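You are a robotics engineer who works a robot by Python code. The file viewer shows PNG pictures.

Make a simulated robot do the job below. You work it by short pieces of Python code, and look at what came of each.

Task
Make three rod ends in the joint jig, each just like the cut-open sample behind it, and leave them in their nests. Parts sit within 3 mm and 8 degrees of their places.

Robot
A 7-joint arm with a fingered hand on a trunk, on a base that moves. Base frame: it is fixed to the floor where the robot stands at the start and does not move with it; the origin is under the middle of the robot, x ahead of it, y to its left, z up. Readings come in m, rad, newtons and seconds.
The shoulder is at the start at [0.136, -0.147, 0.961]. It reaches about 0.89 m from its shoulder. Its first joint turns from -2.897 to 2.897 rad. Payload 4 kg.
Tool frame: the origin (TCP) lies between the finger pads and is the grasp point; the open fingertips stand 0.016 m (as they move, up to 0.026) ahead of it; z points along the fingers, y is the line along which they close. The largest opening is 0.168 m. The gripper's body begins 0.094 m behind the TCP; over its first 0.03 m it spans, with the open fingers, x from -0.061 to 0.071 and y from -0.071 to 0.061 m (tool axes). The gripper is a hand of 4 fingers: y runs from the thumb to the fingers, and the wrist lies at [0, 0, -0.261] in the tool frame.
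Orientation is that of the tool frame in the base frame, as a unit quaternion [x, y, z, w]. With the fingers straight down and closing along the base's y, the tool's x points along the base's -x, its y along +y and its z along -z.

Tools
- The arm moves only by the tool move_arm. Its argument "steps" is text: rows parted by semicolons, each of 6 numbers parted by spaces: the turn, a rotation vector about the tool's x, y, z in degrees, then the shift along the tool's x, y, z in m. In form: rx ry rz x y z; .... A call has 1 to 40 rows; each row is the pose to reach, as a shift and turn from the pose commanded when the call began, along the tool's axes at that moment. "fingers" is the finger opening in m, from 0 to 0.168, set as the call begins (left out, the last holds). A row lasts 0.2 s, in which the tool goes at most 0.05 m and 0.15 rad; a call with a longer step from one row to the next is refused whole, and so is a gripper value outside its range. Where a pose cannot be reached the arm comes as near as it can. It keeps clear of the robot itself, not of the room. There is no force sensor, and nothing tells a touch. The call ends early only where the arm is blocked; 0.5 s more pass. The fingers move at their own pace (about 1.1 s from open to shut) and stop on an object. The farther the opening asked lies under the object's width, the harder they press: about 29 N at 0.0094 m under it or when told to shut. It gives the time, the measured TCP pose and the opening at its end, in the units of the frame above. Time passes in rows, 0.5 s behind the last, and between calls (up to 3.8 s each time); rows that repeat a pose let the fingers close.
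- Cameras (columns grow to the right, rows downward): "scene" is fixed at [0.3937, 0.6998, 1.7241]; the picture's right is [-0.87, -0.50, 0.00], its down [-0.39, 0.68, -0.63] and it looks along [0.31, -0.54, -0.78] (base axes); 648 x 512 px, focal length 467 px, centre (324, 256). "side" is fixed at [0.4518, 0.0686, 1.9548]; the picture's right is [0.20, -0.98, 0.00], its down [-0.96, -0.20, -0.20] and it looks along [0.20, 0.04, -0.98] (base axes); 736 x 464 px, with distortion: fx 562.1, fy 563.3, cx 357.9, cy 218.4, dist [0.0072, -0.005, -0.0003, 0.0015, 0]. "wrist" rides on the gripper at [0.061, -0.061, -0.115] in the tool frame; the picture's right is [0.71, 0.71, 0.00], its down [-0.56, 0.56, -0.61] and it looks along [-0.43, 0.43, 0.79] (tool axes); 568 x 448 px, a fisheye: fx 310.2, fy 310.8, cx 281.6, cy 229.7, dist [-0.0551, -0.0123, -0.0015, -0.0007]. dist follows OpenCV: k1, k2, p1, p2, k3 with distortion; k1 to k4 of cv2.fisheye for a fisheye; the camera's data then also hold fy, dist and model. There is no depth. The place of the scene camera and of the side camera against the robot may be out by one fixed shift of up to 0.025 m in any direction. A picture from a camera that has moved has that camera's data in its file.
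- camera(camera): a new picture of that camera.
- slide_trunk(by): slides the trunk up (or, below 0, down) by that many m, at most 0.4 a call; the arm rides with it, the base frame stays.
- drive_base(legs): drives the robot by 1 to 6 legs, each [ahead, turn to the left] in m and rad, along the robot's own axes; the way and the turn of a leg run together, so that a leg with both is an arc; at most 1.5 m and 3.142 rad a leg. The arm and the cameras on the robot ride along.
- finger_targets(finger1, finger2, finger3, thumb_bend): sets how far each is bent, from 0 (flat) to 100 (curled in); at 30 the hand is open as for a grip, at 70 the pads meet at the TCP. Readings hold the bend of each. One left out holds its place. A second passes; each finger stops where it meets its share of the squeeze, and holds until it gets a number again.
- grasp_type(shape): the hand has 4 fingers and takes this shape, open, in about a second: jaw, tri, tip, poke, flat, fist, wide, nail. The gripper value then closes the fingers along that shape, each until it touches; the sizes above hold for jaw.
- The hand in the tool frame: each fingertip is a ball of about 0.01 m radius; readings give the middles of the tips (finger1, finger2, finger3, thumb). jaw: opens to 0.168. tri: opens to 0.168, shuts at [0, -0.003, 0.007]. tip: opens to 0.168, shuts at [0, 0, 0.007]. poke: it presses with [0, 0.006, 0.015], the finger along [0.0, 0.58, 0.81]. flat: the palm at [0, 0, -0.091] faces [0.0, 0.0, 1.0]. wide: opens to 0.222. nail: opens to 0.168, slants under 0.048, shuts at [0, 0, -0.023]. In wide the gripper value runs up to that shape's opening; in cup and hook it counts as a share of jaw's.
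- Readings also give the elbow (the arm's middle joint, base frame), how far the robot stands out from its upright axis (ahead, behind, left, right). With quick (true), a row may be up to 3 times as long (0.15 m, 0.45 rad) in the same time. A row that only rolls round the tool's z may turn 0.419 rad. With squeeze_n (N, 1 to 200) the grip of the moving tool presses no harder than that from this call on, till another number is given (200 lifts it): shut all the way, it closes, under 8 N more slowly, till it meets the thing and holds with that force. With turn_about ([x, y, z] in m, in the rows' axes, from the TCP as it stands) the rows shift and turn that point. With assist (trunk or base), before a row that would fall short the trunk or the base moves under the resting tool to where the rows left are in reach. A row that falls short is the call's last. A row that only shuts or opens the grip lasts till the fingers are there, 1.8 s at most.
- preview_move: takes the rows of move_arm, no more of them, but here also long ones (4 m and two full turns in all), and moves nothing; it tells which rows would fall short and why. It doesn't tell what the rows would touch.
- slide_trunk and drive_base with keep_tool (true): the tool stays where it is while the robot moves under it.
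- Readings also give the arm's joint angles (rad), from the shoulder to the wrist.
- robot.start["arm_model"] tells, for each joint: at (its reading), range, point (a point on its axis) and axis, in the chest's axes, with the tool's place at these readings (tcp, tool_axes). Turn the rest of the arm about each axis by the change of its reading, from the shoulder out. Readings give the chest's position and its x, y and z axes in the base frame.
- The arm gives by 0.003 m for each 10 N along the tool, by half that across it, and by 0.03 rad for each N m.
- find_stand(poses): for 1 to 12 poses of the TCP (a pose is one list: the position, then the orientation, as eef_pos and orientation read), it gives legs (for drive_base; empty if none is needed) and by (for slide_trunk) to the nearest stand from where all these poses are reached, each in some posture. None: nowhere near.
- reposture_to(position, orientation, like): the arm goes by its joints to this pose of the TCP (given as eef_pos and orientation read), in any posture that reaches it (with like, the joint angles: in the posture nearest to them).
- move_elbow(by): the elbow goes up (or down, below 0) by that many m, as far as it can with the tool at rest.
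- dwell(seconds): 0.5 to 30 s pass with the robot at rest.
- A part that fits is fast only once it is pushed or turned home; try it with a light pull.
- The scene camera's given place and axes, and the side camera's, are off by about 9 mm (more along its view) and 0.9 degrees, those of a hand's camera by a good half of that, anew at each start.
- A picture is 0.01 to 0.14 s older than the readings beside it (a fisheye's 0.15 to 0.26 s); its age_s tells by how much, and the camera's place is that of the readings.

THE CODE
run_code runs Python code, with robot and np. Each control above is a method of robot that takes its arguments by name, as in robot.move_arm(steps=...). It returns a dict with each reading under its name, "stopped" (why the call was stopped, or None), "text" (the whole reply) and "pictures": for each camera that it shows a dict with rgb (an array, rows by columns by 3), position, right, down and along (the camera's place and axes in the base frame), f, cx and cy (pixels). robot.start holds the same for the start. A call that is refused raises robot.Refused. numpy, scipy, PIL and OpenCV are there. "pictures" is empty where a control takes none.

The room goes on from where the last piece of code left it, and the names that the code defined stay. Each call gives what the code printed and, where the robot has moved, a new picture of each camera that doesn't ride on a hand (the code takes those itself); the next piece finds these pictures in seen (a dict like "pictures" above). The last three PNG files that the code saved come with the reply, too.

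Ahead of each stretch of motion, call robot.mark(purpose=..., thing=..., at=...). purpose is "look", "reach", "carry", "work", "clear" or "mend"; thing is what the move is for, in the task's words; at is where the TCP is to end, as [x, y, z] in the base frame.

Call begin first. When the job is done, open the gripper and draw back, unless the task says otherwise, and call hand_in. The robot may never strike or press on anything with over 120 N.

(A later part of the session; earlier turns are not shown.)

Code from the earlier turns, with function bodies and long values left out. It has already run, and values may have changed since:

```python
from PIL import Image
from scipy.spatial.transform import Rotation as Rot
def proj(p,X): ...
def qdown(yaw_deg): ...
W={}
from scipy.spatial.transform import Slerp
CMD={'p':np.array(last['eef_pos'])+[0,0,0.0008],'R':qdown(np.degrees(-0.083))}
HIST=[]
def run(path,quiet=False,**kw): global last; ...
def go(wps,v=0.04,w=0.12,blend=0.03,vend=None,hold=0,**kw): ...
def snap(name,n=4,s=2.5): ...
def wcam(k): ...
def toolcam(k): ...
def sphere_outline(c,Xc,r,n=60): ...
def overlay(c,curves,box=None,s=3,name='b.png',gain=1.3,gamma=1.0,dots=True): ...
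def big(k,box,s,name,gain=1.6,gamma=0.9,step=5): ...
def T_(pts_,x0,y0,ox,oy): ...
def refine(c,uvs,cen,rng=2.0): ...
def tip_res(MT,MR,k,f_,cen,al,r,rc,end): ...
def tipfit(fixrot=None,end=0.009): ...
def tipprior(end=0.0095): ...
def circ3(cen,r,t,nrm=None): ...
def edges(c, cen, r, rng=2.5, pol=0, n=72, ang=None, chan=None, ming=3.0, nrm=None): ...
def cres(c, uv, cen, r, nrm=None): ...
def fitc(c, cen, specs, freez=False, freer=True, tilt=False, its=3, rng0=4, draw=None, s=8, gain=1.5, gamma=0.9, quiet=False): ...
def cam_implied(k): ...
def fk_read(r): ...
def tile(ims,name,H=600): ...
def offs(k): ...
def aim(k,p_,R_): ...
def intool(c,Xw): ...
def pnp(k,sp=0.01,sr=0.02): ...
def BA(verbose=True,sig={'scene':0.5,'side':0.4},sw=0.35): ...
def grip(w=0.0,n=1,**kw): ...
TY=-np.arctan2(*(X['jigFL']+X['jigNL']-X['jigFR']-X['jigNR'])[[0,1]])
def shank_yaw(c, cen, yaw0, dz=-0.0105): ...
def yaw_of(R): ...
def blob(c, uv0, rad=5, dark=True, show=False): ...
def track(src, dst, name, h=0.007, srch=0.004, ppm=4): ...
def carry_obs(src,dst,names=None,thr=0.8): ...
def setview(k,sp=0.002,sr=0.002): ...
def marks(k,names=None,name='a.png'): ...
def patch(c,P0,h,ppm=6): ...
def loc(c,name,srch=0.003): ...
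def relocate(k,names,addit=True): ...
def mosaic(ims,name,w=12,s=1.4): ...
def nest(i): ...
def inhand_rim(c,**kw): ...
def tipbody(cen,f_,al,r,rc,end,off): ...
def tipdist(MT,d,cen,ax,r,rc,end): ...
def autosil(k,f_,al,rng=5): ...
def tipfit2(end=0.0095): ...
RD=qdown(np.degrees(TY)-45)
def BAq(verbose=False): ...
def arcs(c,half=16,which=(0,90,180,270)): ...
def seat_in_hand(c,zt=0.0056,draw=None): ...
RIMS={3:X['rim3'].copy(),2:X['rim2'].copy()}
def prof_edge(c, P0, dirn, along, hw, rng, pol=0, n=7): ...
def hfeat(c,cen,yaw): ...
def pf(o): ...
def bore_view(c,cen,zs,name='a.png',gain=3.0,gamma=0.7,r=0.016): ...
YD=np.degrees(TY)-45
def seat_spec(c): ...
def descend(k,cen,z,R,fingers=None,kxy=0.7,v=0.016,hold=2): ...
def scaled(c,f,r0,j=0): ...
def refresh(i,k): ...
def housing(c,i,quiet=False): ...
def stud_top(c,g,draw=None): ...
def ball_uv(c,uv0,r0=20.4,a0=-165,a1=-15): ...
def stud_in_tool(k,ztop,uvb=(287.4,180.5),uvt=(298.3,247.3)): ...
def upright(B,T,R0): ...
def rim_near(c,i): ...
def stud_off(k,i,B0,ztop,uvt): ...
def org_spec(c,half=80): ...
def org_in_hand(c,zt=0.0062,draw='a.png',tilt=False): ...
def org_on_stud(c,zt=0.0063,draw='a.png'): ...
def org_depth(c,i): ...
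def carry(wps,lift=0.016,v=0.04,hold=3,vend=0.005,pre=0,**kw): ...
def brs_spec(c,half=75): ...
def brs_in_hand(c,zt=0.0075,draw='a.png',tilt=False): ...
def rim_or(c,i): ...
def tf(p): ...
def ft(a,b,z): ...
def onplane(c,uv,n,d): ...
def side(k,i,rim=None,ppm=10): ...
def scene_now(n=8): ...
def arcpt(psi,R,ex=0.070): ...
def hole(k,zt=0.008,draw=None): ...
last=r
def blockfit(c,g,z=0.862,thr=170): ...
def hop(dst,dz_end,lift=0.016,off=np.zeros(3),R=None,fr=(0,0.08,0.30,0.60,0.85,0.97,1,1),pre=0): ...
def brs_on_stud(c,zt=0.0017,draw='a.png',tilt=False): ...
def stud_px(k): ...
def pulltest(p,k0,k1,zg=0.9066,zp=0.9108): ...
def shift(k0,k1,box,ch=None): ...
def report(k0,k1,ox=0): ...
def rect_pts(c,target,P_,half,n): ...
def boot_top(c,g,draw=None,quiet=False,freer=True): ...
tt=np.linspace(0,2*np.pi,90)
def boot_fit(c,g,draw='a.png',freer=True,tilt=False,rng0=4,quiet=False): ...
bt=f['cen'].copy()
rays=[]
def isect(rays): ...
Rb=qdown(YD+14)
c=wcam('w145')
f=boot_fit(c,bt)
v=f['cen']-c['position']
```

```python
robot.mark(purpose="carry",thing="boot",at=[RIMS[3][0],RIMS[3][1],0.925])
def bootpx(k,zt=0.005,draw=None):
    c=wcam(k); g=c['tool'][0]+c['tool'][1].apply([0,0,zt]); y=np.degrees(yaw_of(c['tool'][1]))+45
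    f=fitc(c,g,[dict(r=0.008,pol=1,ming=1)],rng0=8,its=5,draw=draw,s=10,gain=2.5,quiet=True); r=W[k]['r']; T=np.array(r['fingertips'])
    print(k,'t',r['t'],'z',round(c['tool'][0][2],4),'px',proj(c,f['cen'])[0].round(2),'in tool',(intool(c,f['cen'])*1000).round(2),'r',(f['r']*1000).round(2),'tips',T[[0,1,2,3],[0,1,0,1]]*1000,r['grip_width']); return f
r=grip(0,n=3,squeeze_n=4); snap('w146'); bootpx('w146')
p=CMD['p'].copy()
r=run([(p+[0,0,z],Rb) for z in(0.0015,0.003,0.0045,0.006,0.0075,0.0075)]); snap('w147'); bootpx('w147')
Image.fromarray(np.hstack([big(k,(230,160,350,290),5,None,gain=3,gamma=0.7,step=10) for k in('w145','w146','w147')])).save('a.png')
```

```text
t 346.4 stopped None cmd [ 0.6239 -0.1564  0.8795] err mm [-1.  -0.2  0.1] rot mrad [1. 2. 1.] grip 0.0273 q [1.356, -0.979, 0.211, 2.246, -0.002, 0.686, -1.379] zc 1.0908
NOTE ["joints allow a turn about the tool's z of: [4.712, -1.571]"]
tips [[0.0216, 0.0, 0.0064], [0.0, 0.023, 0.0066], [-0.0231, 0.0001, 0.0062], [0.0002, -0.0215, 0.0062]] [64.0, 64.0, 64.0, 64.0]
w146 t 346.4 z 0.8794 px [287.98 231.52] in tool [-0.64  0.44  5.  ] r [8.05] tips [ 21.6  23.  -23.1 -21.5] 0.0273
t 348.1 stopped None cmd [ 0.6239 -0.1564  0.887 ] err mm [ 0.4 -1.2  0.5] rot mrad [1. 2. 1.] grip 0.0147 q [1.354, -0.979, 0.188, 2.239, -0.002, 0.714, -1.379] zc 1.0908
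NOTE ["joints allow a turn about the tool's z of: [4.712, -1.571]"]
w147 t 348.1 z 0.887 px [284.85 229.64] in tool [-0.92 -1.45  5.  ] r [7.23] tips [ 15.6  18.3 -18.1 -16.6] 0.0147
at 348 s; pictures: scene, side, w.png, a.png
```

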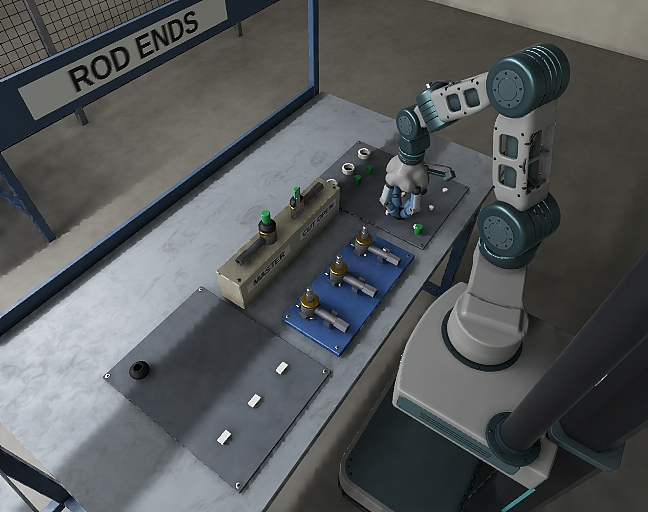

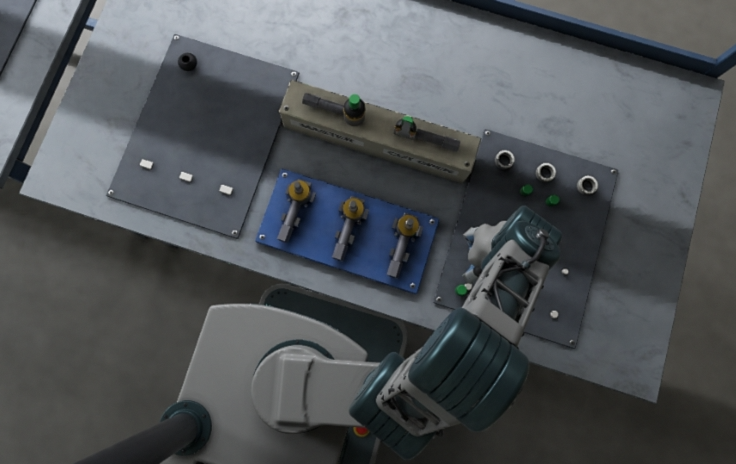

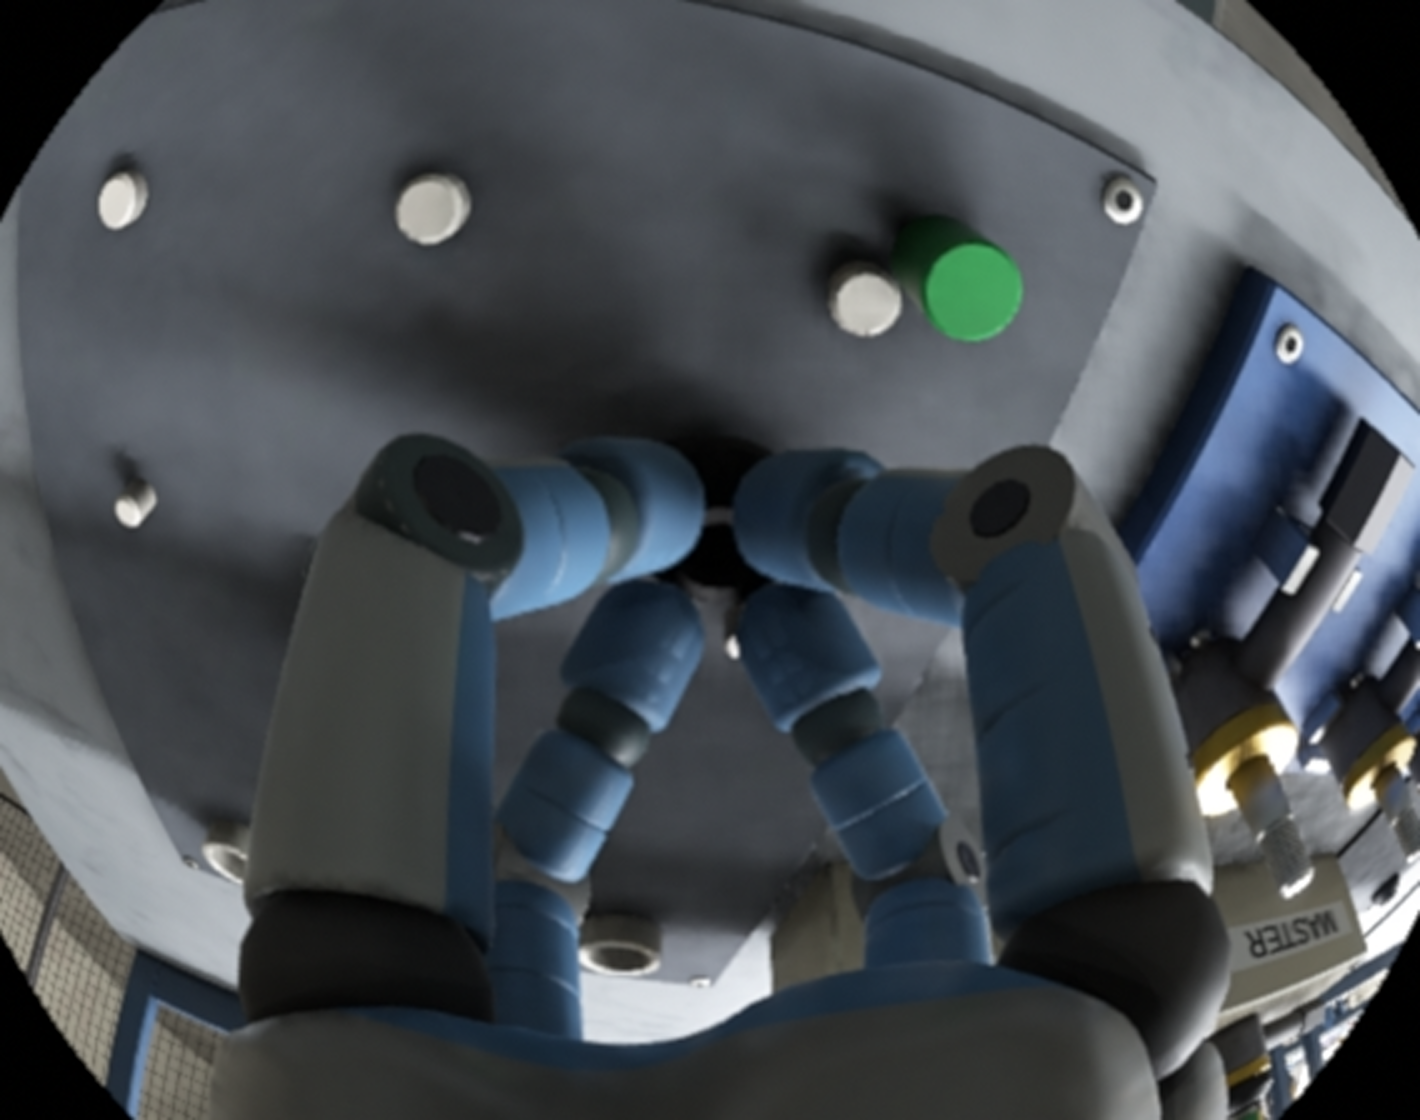

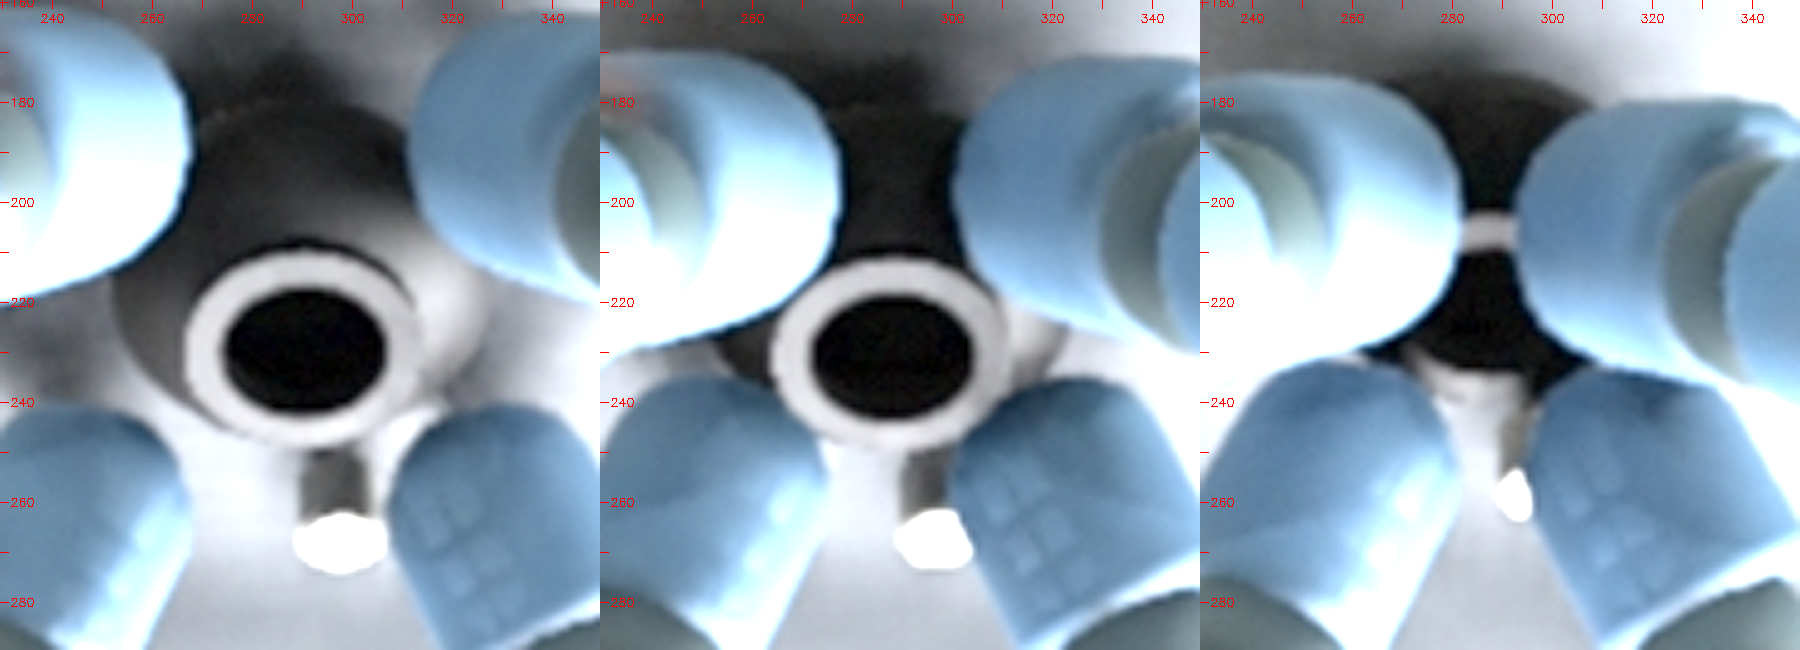

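```python
robot.mark(purpose="mend",thing="boot",at=[bt[0],bt[1],0.8735])
p=CMD['p'].copy()
r=run([(np.r_[p[:2],z],Rb) for z in(0.887,0.886,0.882,0.877,0.874,0.8722,0.8722,0.8722)],fingers=0.049,squeeze_n=7)
snap('w148'); f=bootpx('w148',zt=wcam('w148')['tool'][0][2]-0.875); print(f['cen'])
c=wcam('w148'); ax=f['cen']-[0,0,0.0195]
overlay(c,[proj(c,circ3(ax+[0,0,z_/1000],r_/1000,tt)) for r_,z_ in((11.5,19.5),(19.3,9.5),(17,0))],box=(230,160,350,280),s=10,name='a.png',gain=3.5,gamma=0.7)
```

```text
t 350.6 stopped None cmd [ 0.6239 -0.1564  0.8722] err mm [-0.6 -1.3  1.5] rot mrad [ 3.  3. -1.] grip 0.0499 q [1.401, -1.038, 0.248, 2.222, -0.002, 0.675, -1.365] zc 1.0908
NOTE ["joints allow a turn about the tool's z of: [4.712, -1.571]"]
w148 t 350.6 z 0.8734 px [287.1 239.7] in tool [-0.83 -0.09 -1.57] r [8.] tips [ 33.3  34.5 -34.3 -34.4] 0.0499
[ 0.6249 -0.158   0.875 ]
at 351 s; pictures: scene, side, w.png, a.png
```

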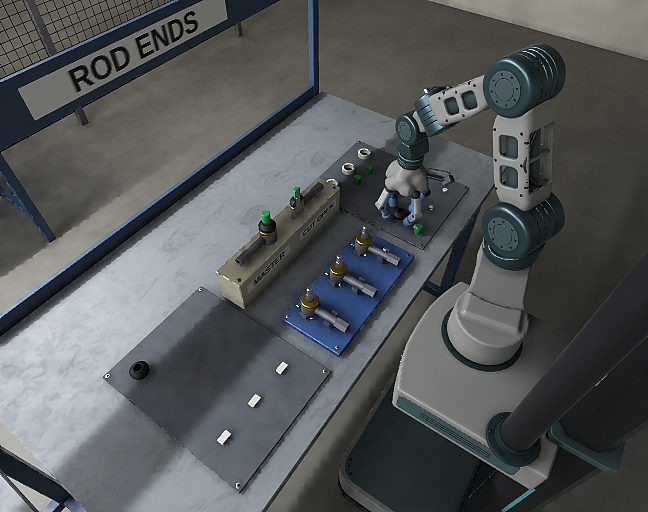

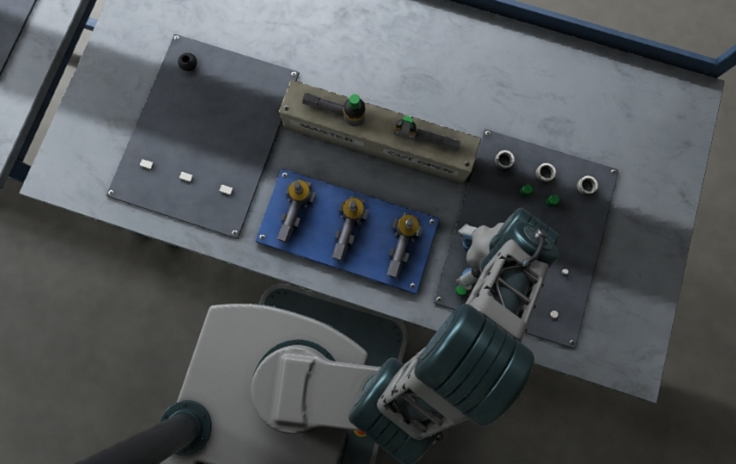

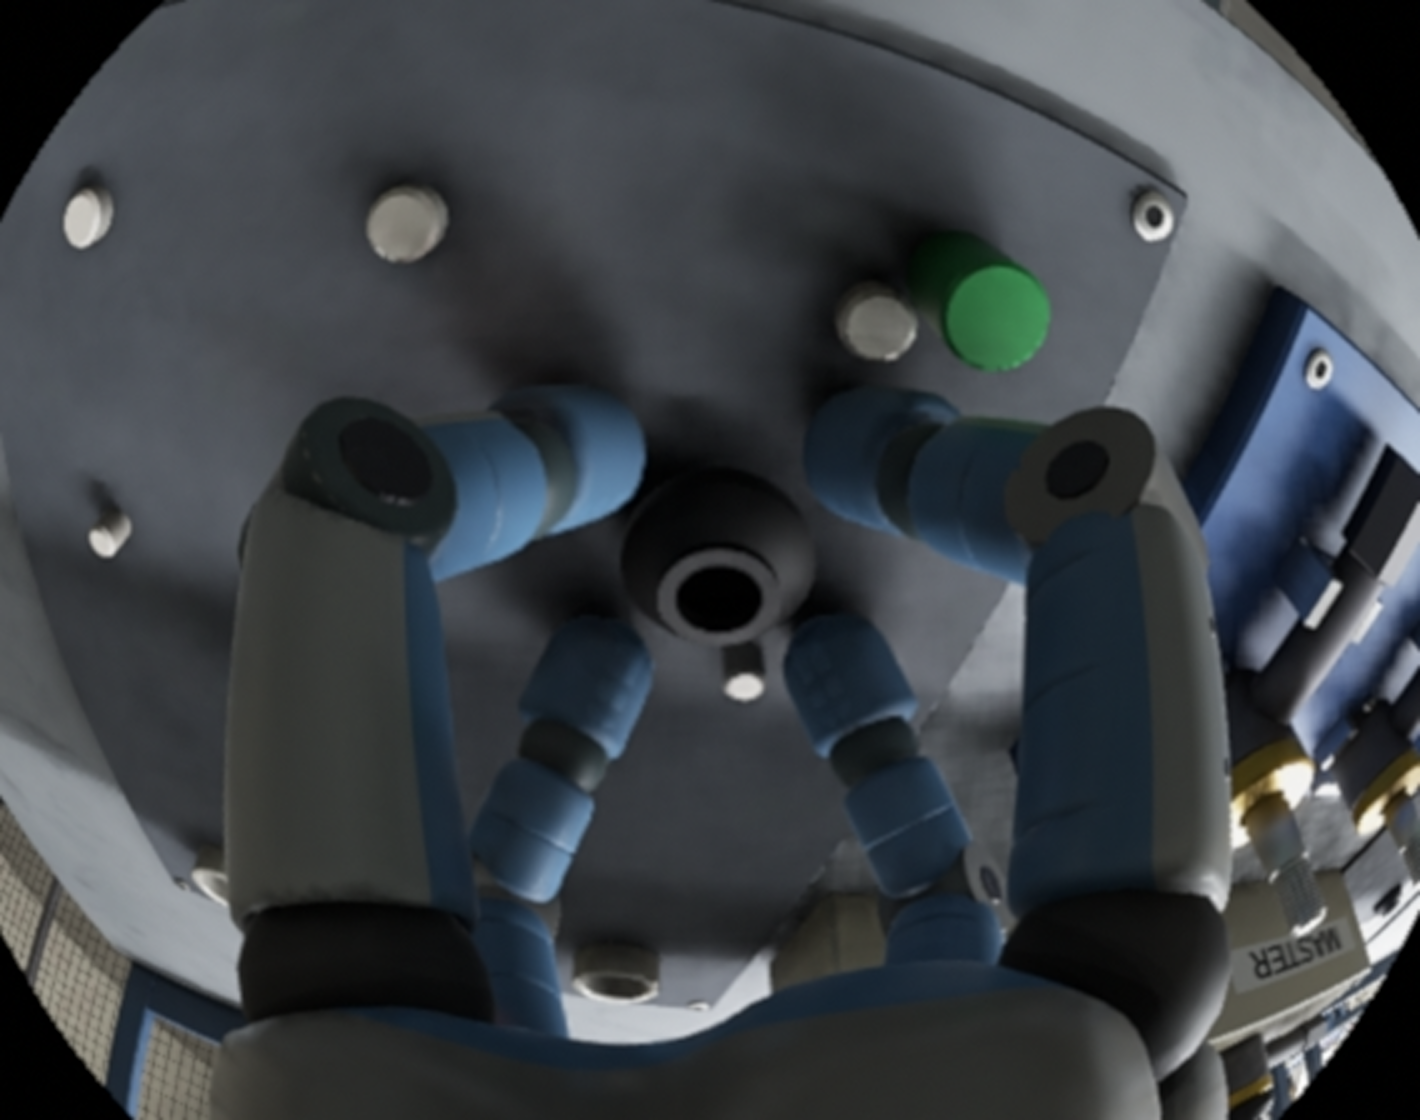

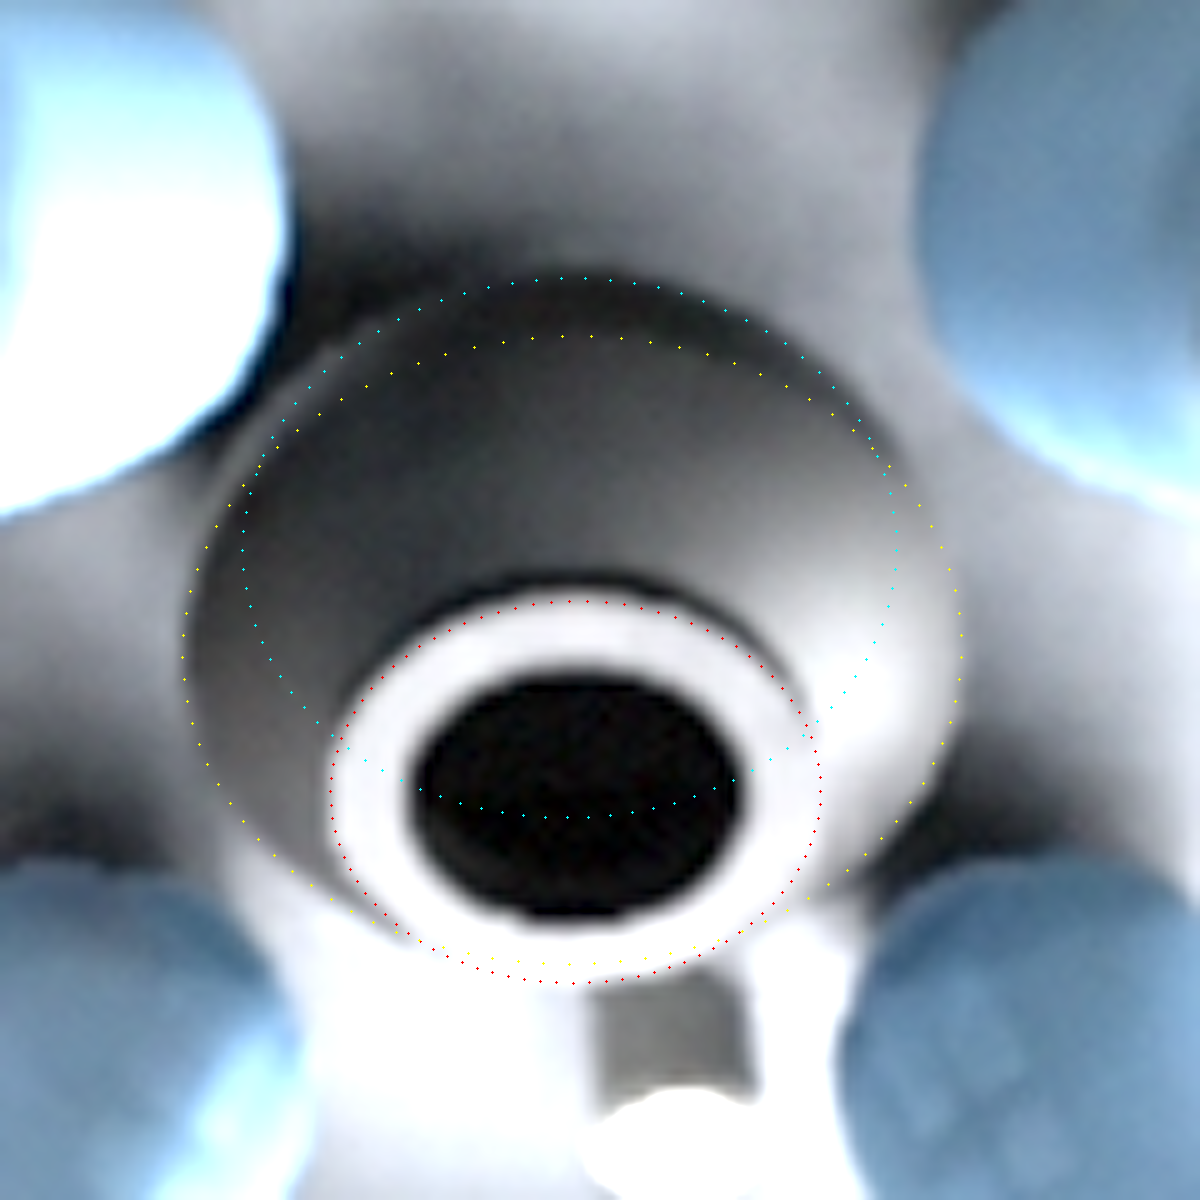

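```python
p=CMD['p'].copy(); ZB=-0.0016
r=grip(0,n=3,squeeze_n=7); snap('w149',n=2); bootpx('w149',ZB)
r=run([(p+[0,0,z],Rb) for z in(0.003,0.0055,0.0055)]); snap('w150',n=2); f=bootpx('w150',ZB); ks=['w149','w150']
for i in range(4):
    if last['grip_width']<0.029: break
    last=robot.dwell(seconds=0.8); k='w15%d'%(i+1); snap(k,n=2); f=bootpx(k,ZB); ks.append(k)
if last['grip_width']>0.029: r=run([(p+[0,0,z],Rb) for z in(0.002,0.0)])
Image.fromarray(np.hstack([big(k,(240,170,340,280),3,None,gain=3,gamma=0.7,step=10) for k in ks])).save('a.png')
```

```text
t 351.8 stopped None cmd [ 0.6239 -0.1564  0.8722] err mm [-0.5 -1.   1.5] rot mrad [3. 3. 1.] grip 0.0347 q [1.401, -1.038, 0.248, 2.222, -0.003, 0.674, -1.365] zc 1.0907
NOTE ["joints allow a turn about the tool's z of: [4.712, -1.571]"]
tips [[0.0243, -0.0003, 0.0074], [0.0005, 0.0257, 0.0071], [-0.0267, -0.0002, 0.0062], [-0.0002, -0.0258, 0.0055]] [62.0, 62.0, 62.0, 61.0]
w149 t 351.8 z 0.8735 px [287.19 238.52] in tool [-0.28 -0.59 -1.6 ] r [7.97] tips [ 24.3  25.7 -26.7 -25.8] 0.0347
t 352.7 stopped None cmd [ 0.6239 -0.1564  0.8777] err mm [-0.2 -0.2  0.5] rot mrad [1. 2. 1.] grip 0.035 q [1.4, -1.04, 0.234, 2.222, -0.002, 0.688, -1.365] zc 1.0907
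NOTE ["joints allow a turn about the tool's z of: [4.712, -1.571]"]
w150 t 352.7 z 0.8783 px [286.82 238.66] in tool [-0.47 -0.66 -1.6 ] r [8.1] tips [ 25.2  25.3 -25.4 -25.8] 0.035
w151 t 353.5 z 0.8783 px [286.78 238.57] in tool [-0.44 -0.7  -1.6 ] r [8.11] tips [ 25.2  25.3 -25.4 -25.8] 0.035
w152 t 354.3 z 0.8783 px [286.82 238.57] in tool [-0.43 -0.7  -1.6 ] r [8.1] tips [ 25.2  25.3 -25.4 -25.8] 0.035
w153 t 355.1 z 0.8783 px [286.82 238.55] in tool [-0.42 -0.7  -1.6 ] r [8.1] tips [ 25.2  25.3 -25.4 -25.8] 0.035
w154 t 355.9 z 0.8782 px [286.81 238.59] in tool [-0.44 -0.69 -1.6 ] r [8.1] tips [ 25.2  25.3 -25.4 -25.8] 0.035
t 356.5 stopped None cmd [ 0.6239 -0.1564  0.8722] err mm [-0.3 -1.6  1.4] rot mrad [1. 2. 1.] grip 0.0349 q [1.4, -1.037, 0.248, 2.224, -0.002, 0.672, -1.365] zc 1.0909
NOTE ["joints allow a turn about the tool's z of: [4.712, -1.571]"]
at 357 s; pictures: scene, side, w.png, a.png
```

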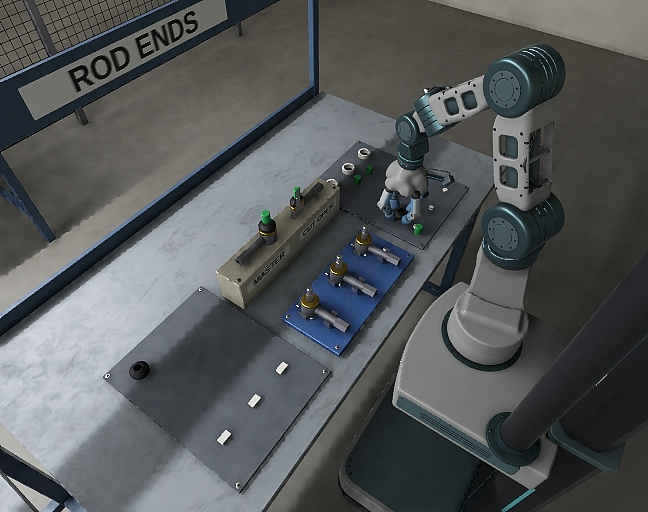

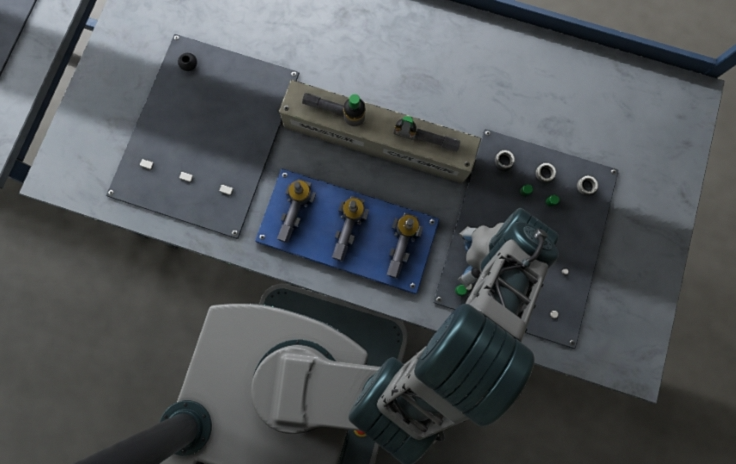

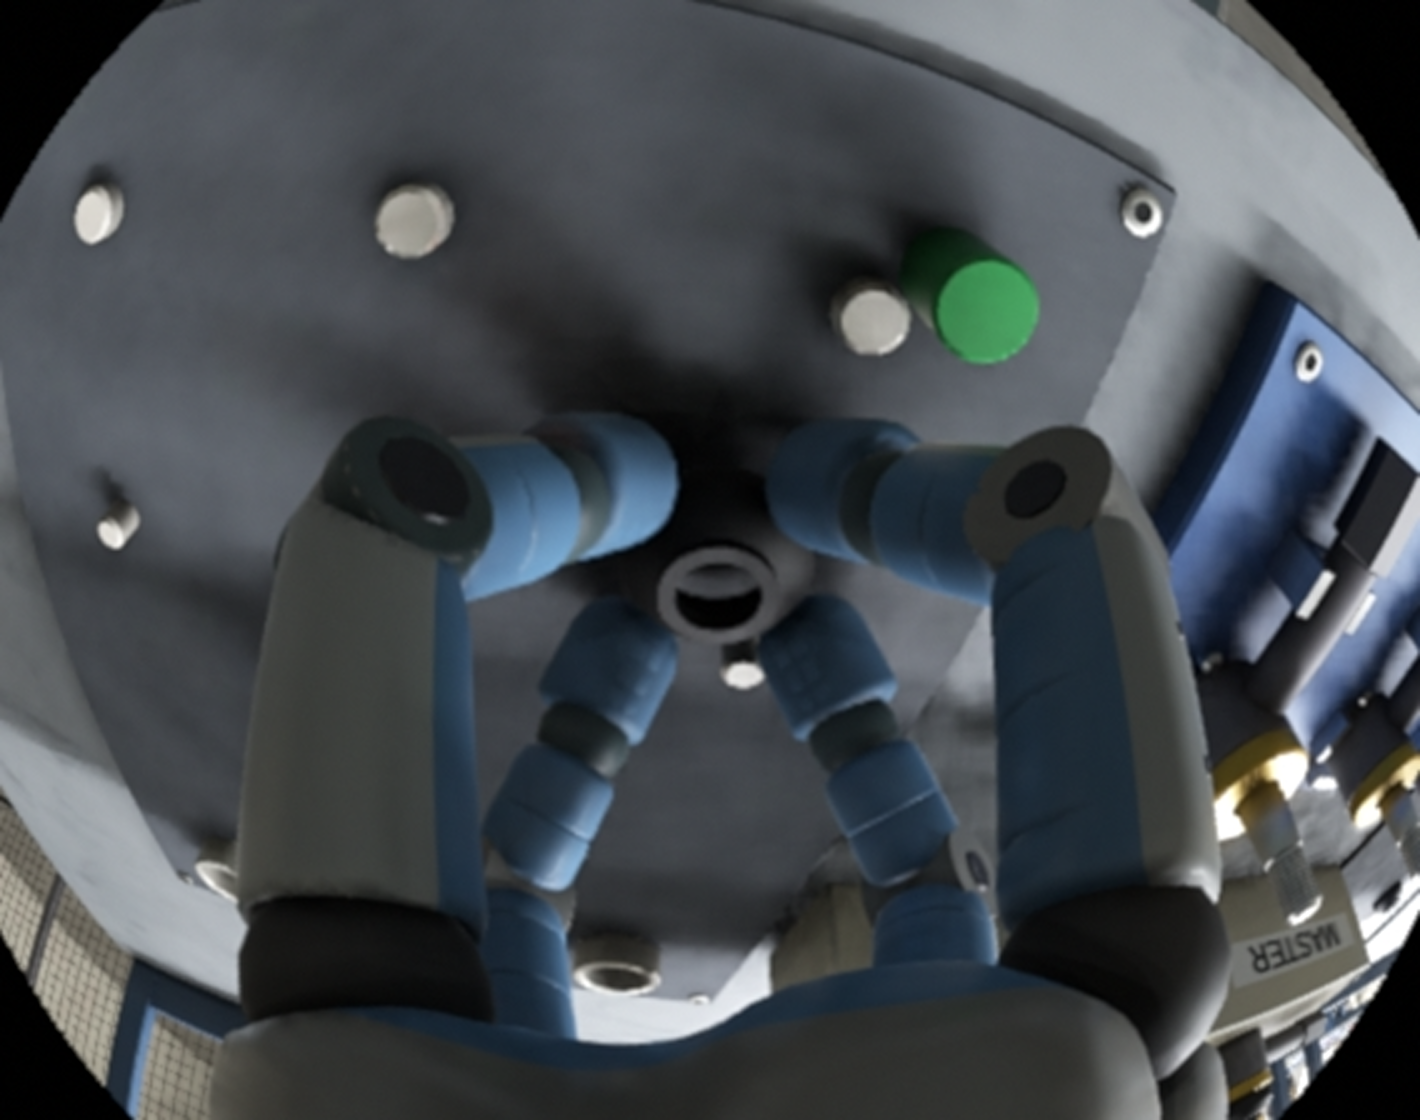

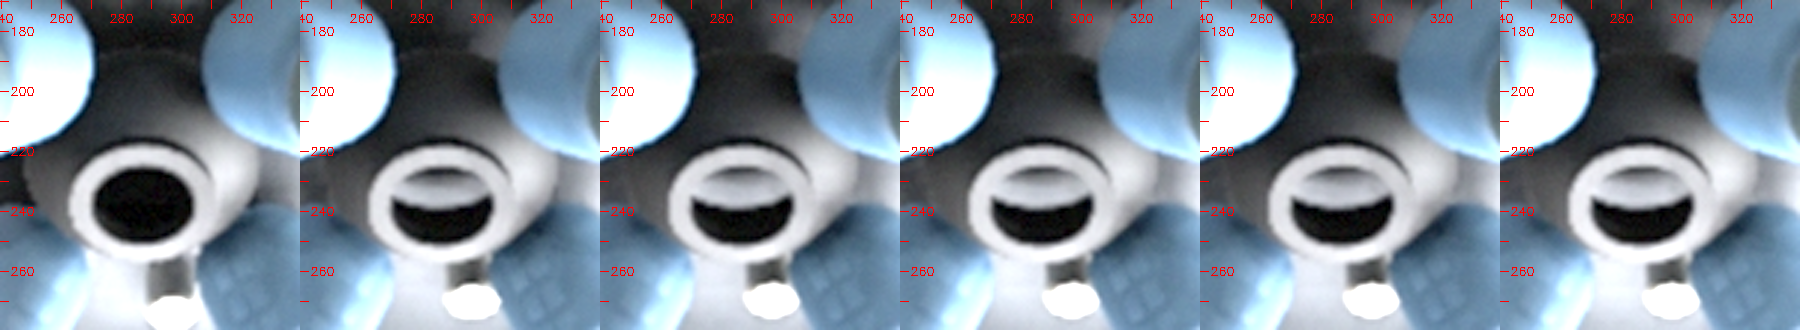

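```python
robot.mark(purpose="carry",thing="boot",at=[RIMS[3][0],RIMS[3][1],0.9193])
def cover_fit(c,i,draw=None):
    y=np.degrees(TY)+180
    f=fitc(c,RIMS[i]+[0,0,0.008],[dict(r=0.0200,dz=-0.0012,pol=-1,chan=(.5,.5,-1),ang=[(y-100,y-55),(y+55,y+100)]),dict(r=0.0200,dz=-0.008,pol=-1,chan=(.5,.5,-1),ang=[(y-35,y+35)]),dict(r=0.00825,pol=1,chan=(.5,.5,-1),ang=[(y-90,y+90)])],rng0=3,freer=False,draw=draw,gain=1.2); return f['cen']
p=CMD['p']; sl=Slerp([0,1],Rot.concatenate([Rb,RD]))
carry([([p[0]+0.004,p[1]+0.02,0.978],sl(0.5)),([RIMS[3][0]-0.003,RIMS[3][1]-0.014,0.981],RD),([RIMS[3][0]+0.0005,RIMS[3][1],0.971],RD)],lift=0.014,v=0.04,hold=3,pre=0)
snap('w155'); c=wcam('w155'); f=bootpx('w155',ZB,draw='a.png')
cf=cover_fit(c,3,'b.png'); h=housing(c,3); print('d mm',(tf(cf)-tf(f['cen']))*1000,(tf(h)-tf(f['cen']))*1000)
```

```text
t 360.2 stopped None cmd [0.6587 0.0002 0.971 ] err mm [ 0.3 -2.3 -0.7] rot mrad [3. 1. 4.] grip 0.0352 q [1.07, -1.189, -0.145, 2.285, -0.005, 1.004, -0.641] zc 1.0907
NOTE ["joints allow a turn about the tool's z of: [3.84, -2.269]"]
w155 t 360.2 z 0.9704 px [286.26 238.49] in tool [-0.58 -0.91 -1.6 ] r [8.08] tips [ 25.2  25.3 -25.4 -25.8] 0.0352
centre [ 0.6584 -0.0003  0.9013] r mm [20.   20.    8.25] tilt deg [-0. -0.] n 60 inl 47 med 0.21
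housing {'hexin': -0.32, 'hexout': 1.4, 'hx': -0.76, 'hxw': 0.76, 'tp': -0.78, 'tpw': 0.32, 'sh': -0.92, 'shw': 1.08, 'bore': -2.12} dx,dy 0.92 -0.1
d mm [[ -1.3123   2.4988 -70.6504]] [[ -0.5965   2.8639 -78.6504]]
at 360 s; pictures: scene, side, w.png, a.png, b.png
```

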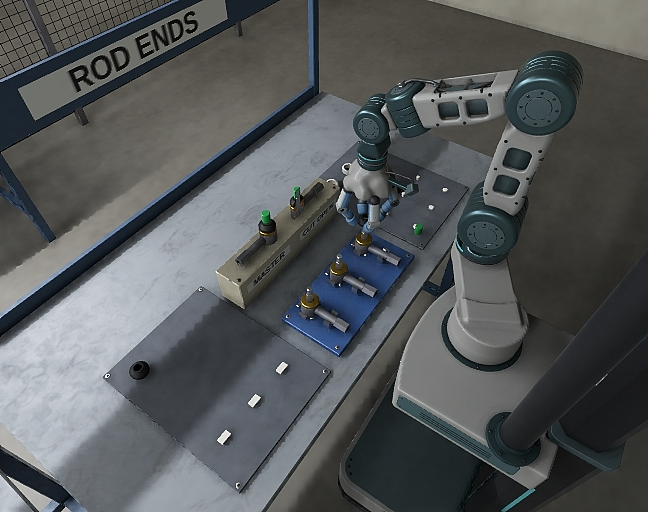

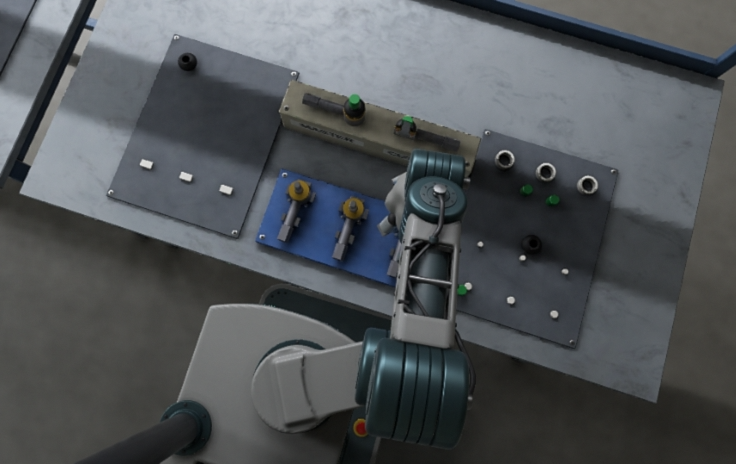

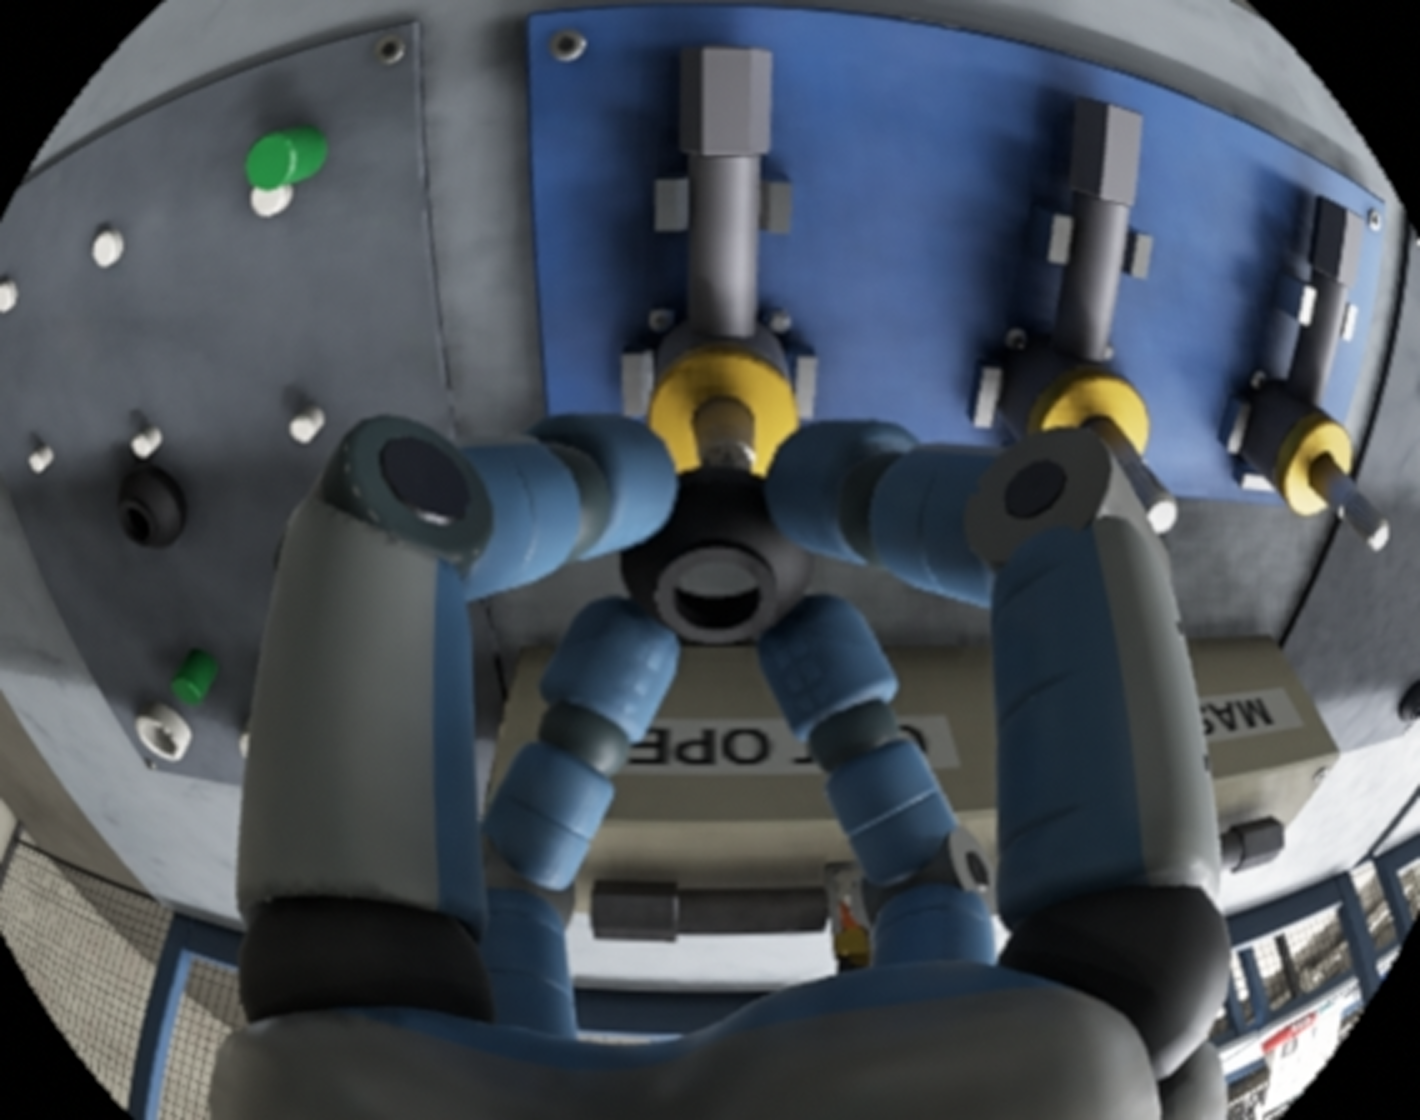

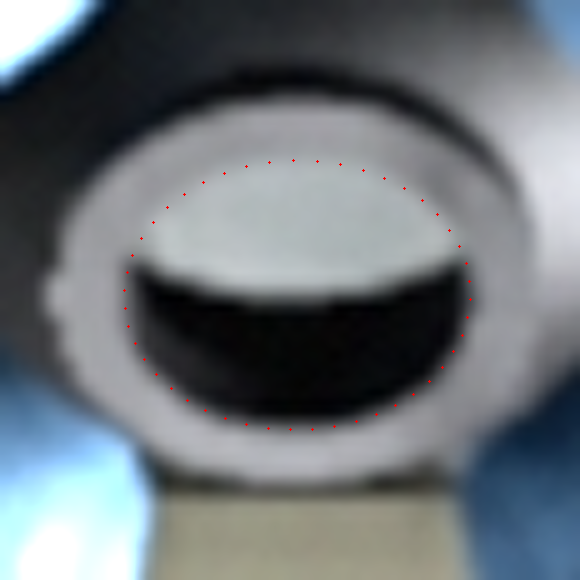

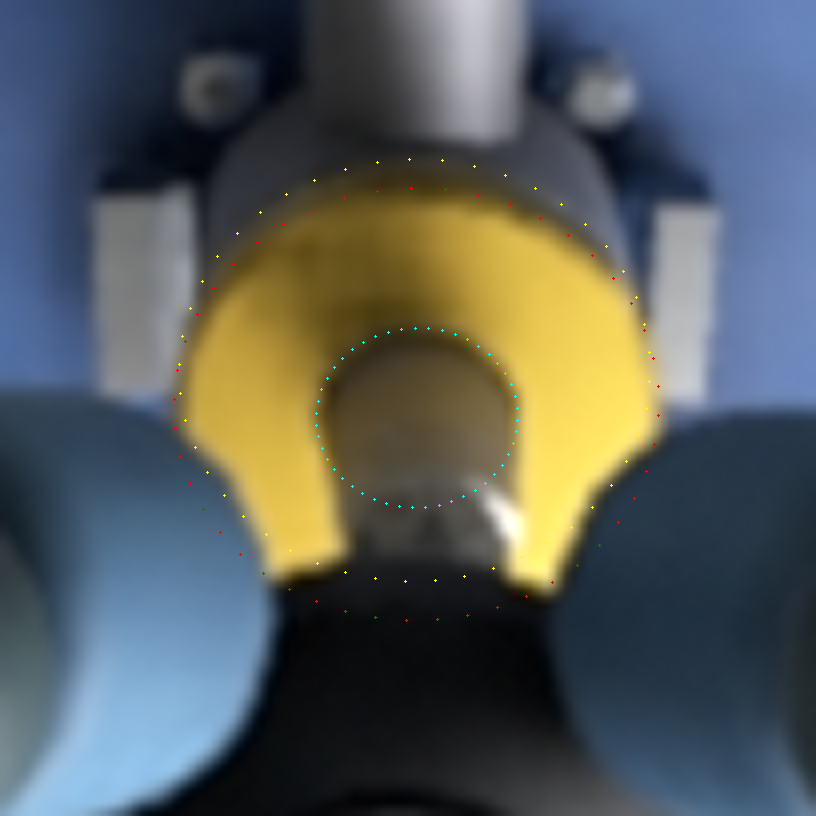

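```python
d=((cf+h)/2-f['cen']); d[2]=0; p=CMD['p']+0.8*d
go([([p[0],p[1],0.963],RD),([p[0],p[1],0.931],RD)],v=0.012,vend=0.004,blend=0.004,hold=2)
snap('w156'); c=wcam('w156')
def boot_on_stud(c,zt,draw='a.png'):
    g=c['tool'][0]+c['tool'][1].apply([0,0,zt]); y=np.degrees(yaw_of(c['tool'][1]))+45
    f=fitc(c,g,[dict(r=0.0080,pol=1,ming=1,ang=[(y+85,y+275)]),dict(r=0.0116,pol=-1,ming=1,ang=[(y+120,y+240)])],rng0=5,its=4,draw=draw,s=10,gain=2.0,freer=False); print('in tool',(intool(c,f['cen'])*1000).round(2)); return f
f=boot_on_stud(c,ZB); h=housing(c,3); print((tf(h)-tf(f['cen']))*1000); print(last['fingertips'])
```

```text
t 362.3 stopped None cmd [0.6582 0.0024 0.931 ] err mm [ 0.  -2.  -0.2] rot mrad [3. 1. 4.] grip 0.0352 q [1.058, -1.187, -0.07, 2.365, -0.003, 0.848, -0.63] zc 1.0907
NOTE ["joints allow a turn about the tool's z of: [3.665, -2.269]"]
centre [0.6579 0.0003 0.9325] r mm [ 8.  11.6] tilt deg [-0. -0.] n 39 inl 28 med 0.32
in tool [-0.37 -0.87 -1.6 ]
housing {'hexin': -1.36, 'hexout': 0.4, 'hx': -1.3, 'hxw': 0.56, 'tp': -1.3, 'tpw': 0.24, 'sh': -1.34, 'shw': 0.88, 'bore': 1.04} dx,dy -0.1 -0.54
[[  0.2509  -0.6223 -39.213 ]]
[[0.0252, 0.0, 0.0062], [0.0003, 0.0253, 0.0056], [-0.0254, -0.0003, 0.0061], [-0.0002, -0.0258, 0.0055]]
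at 362 s; pictures: scene, side, w.png, a.png
```

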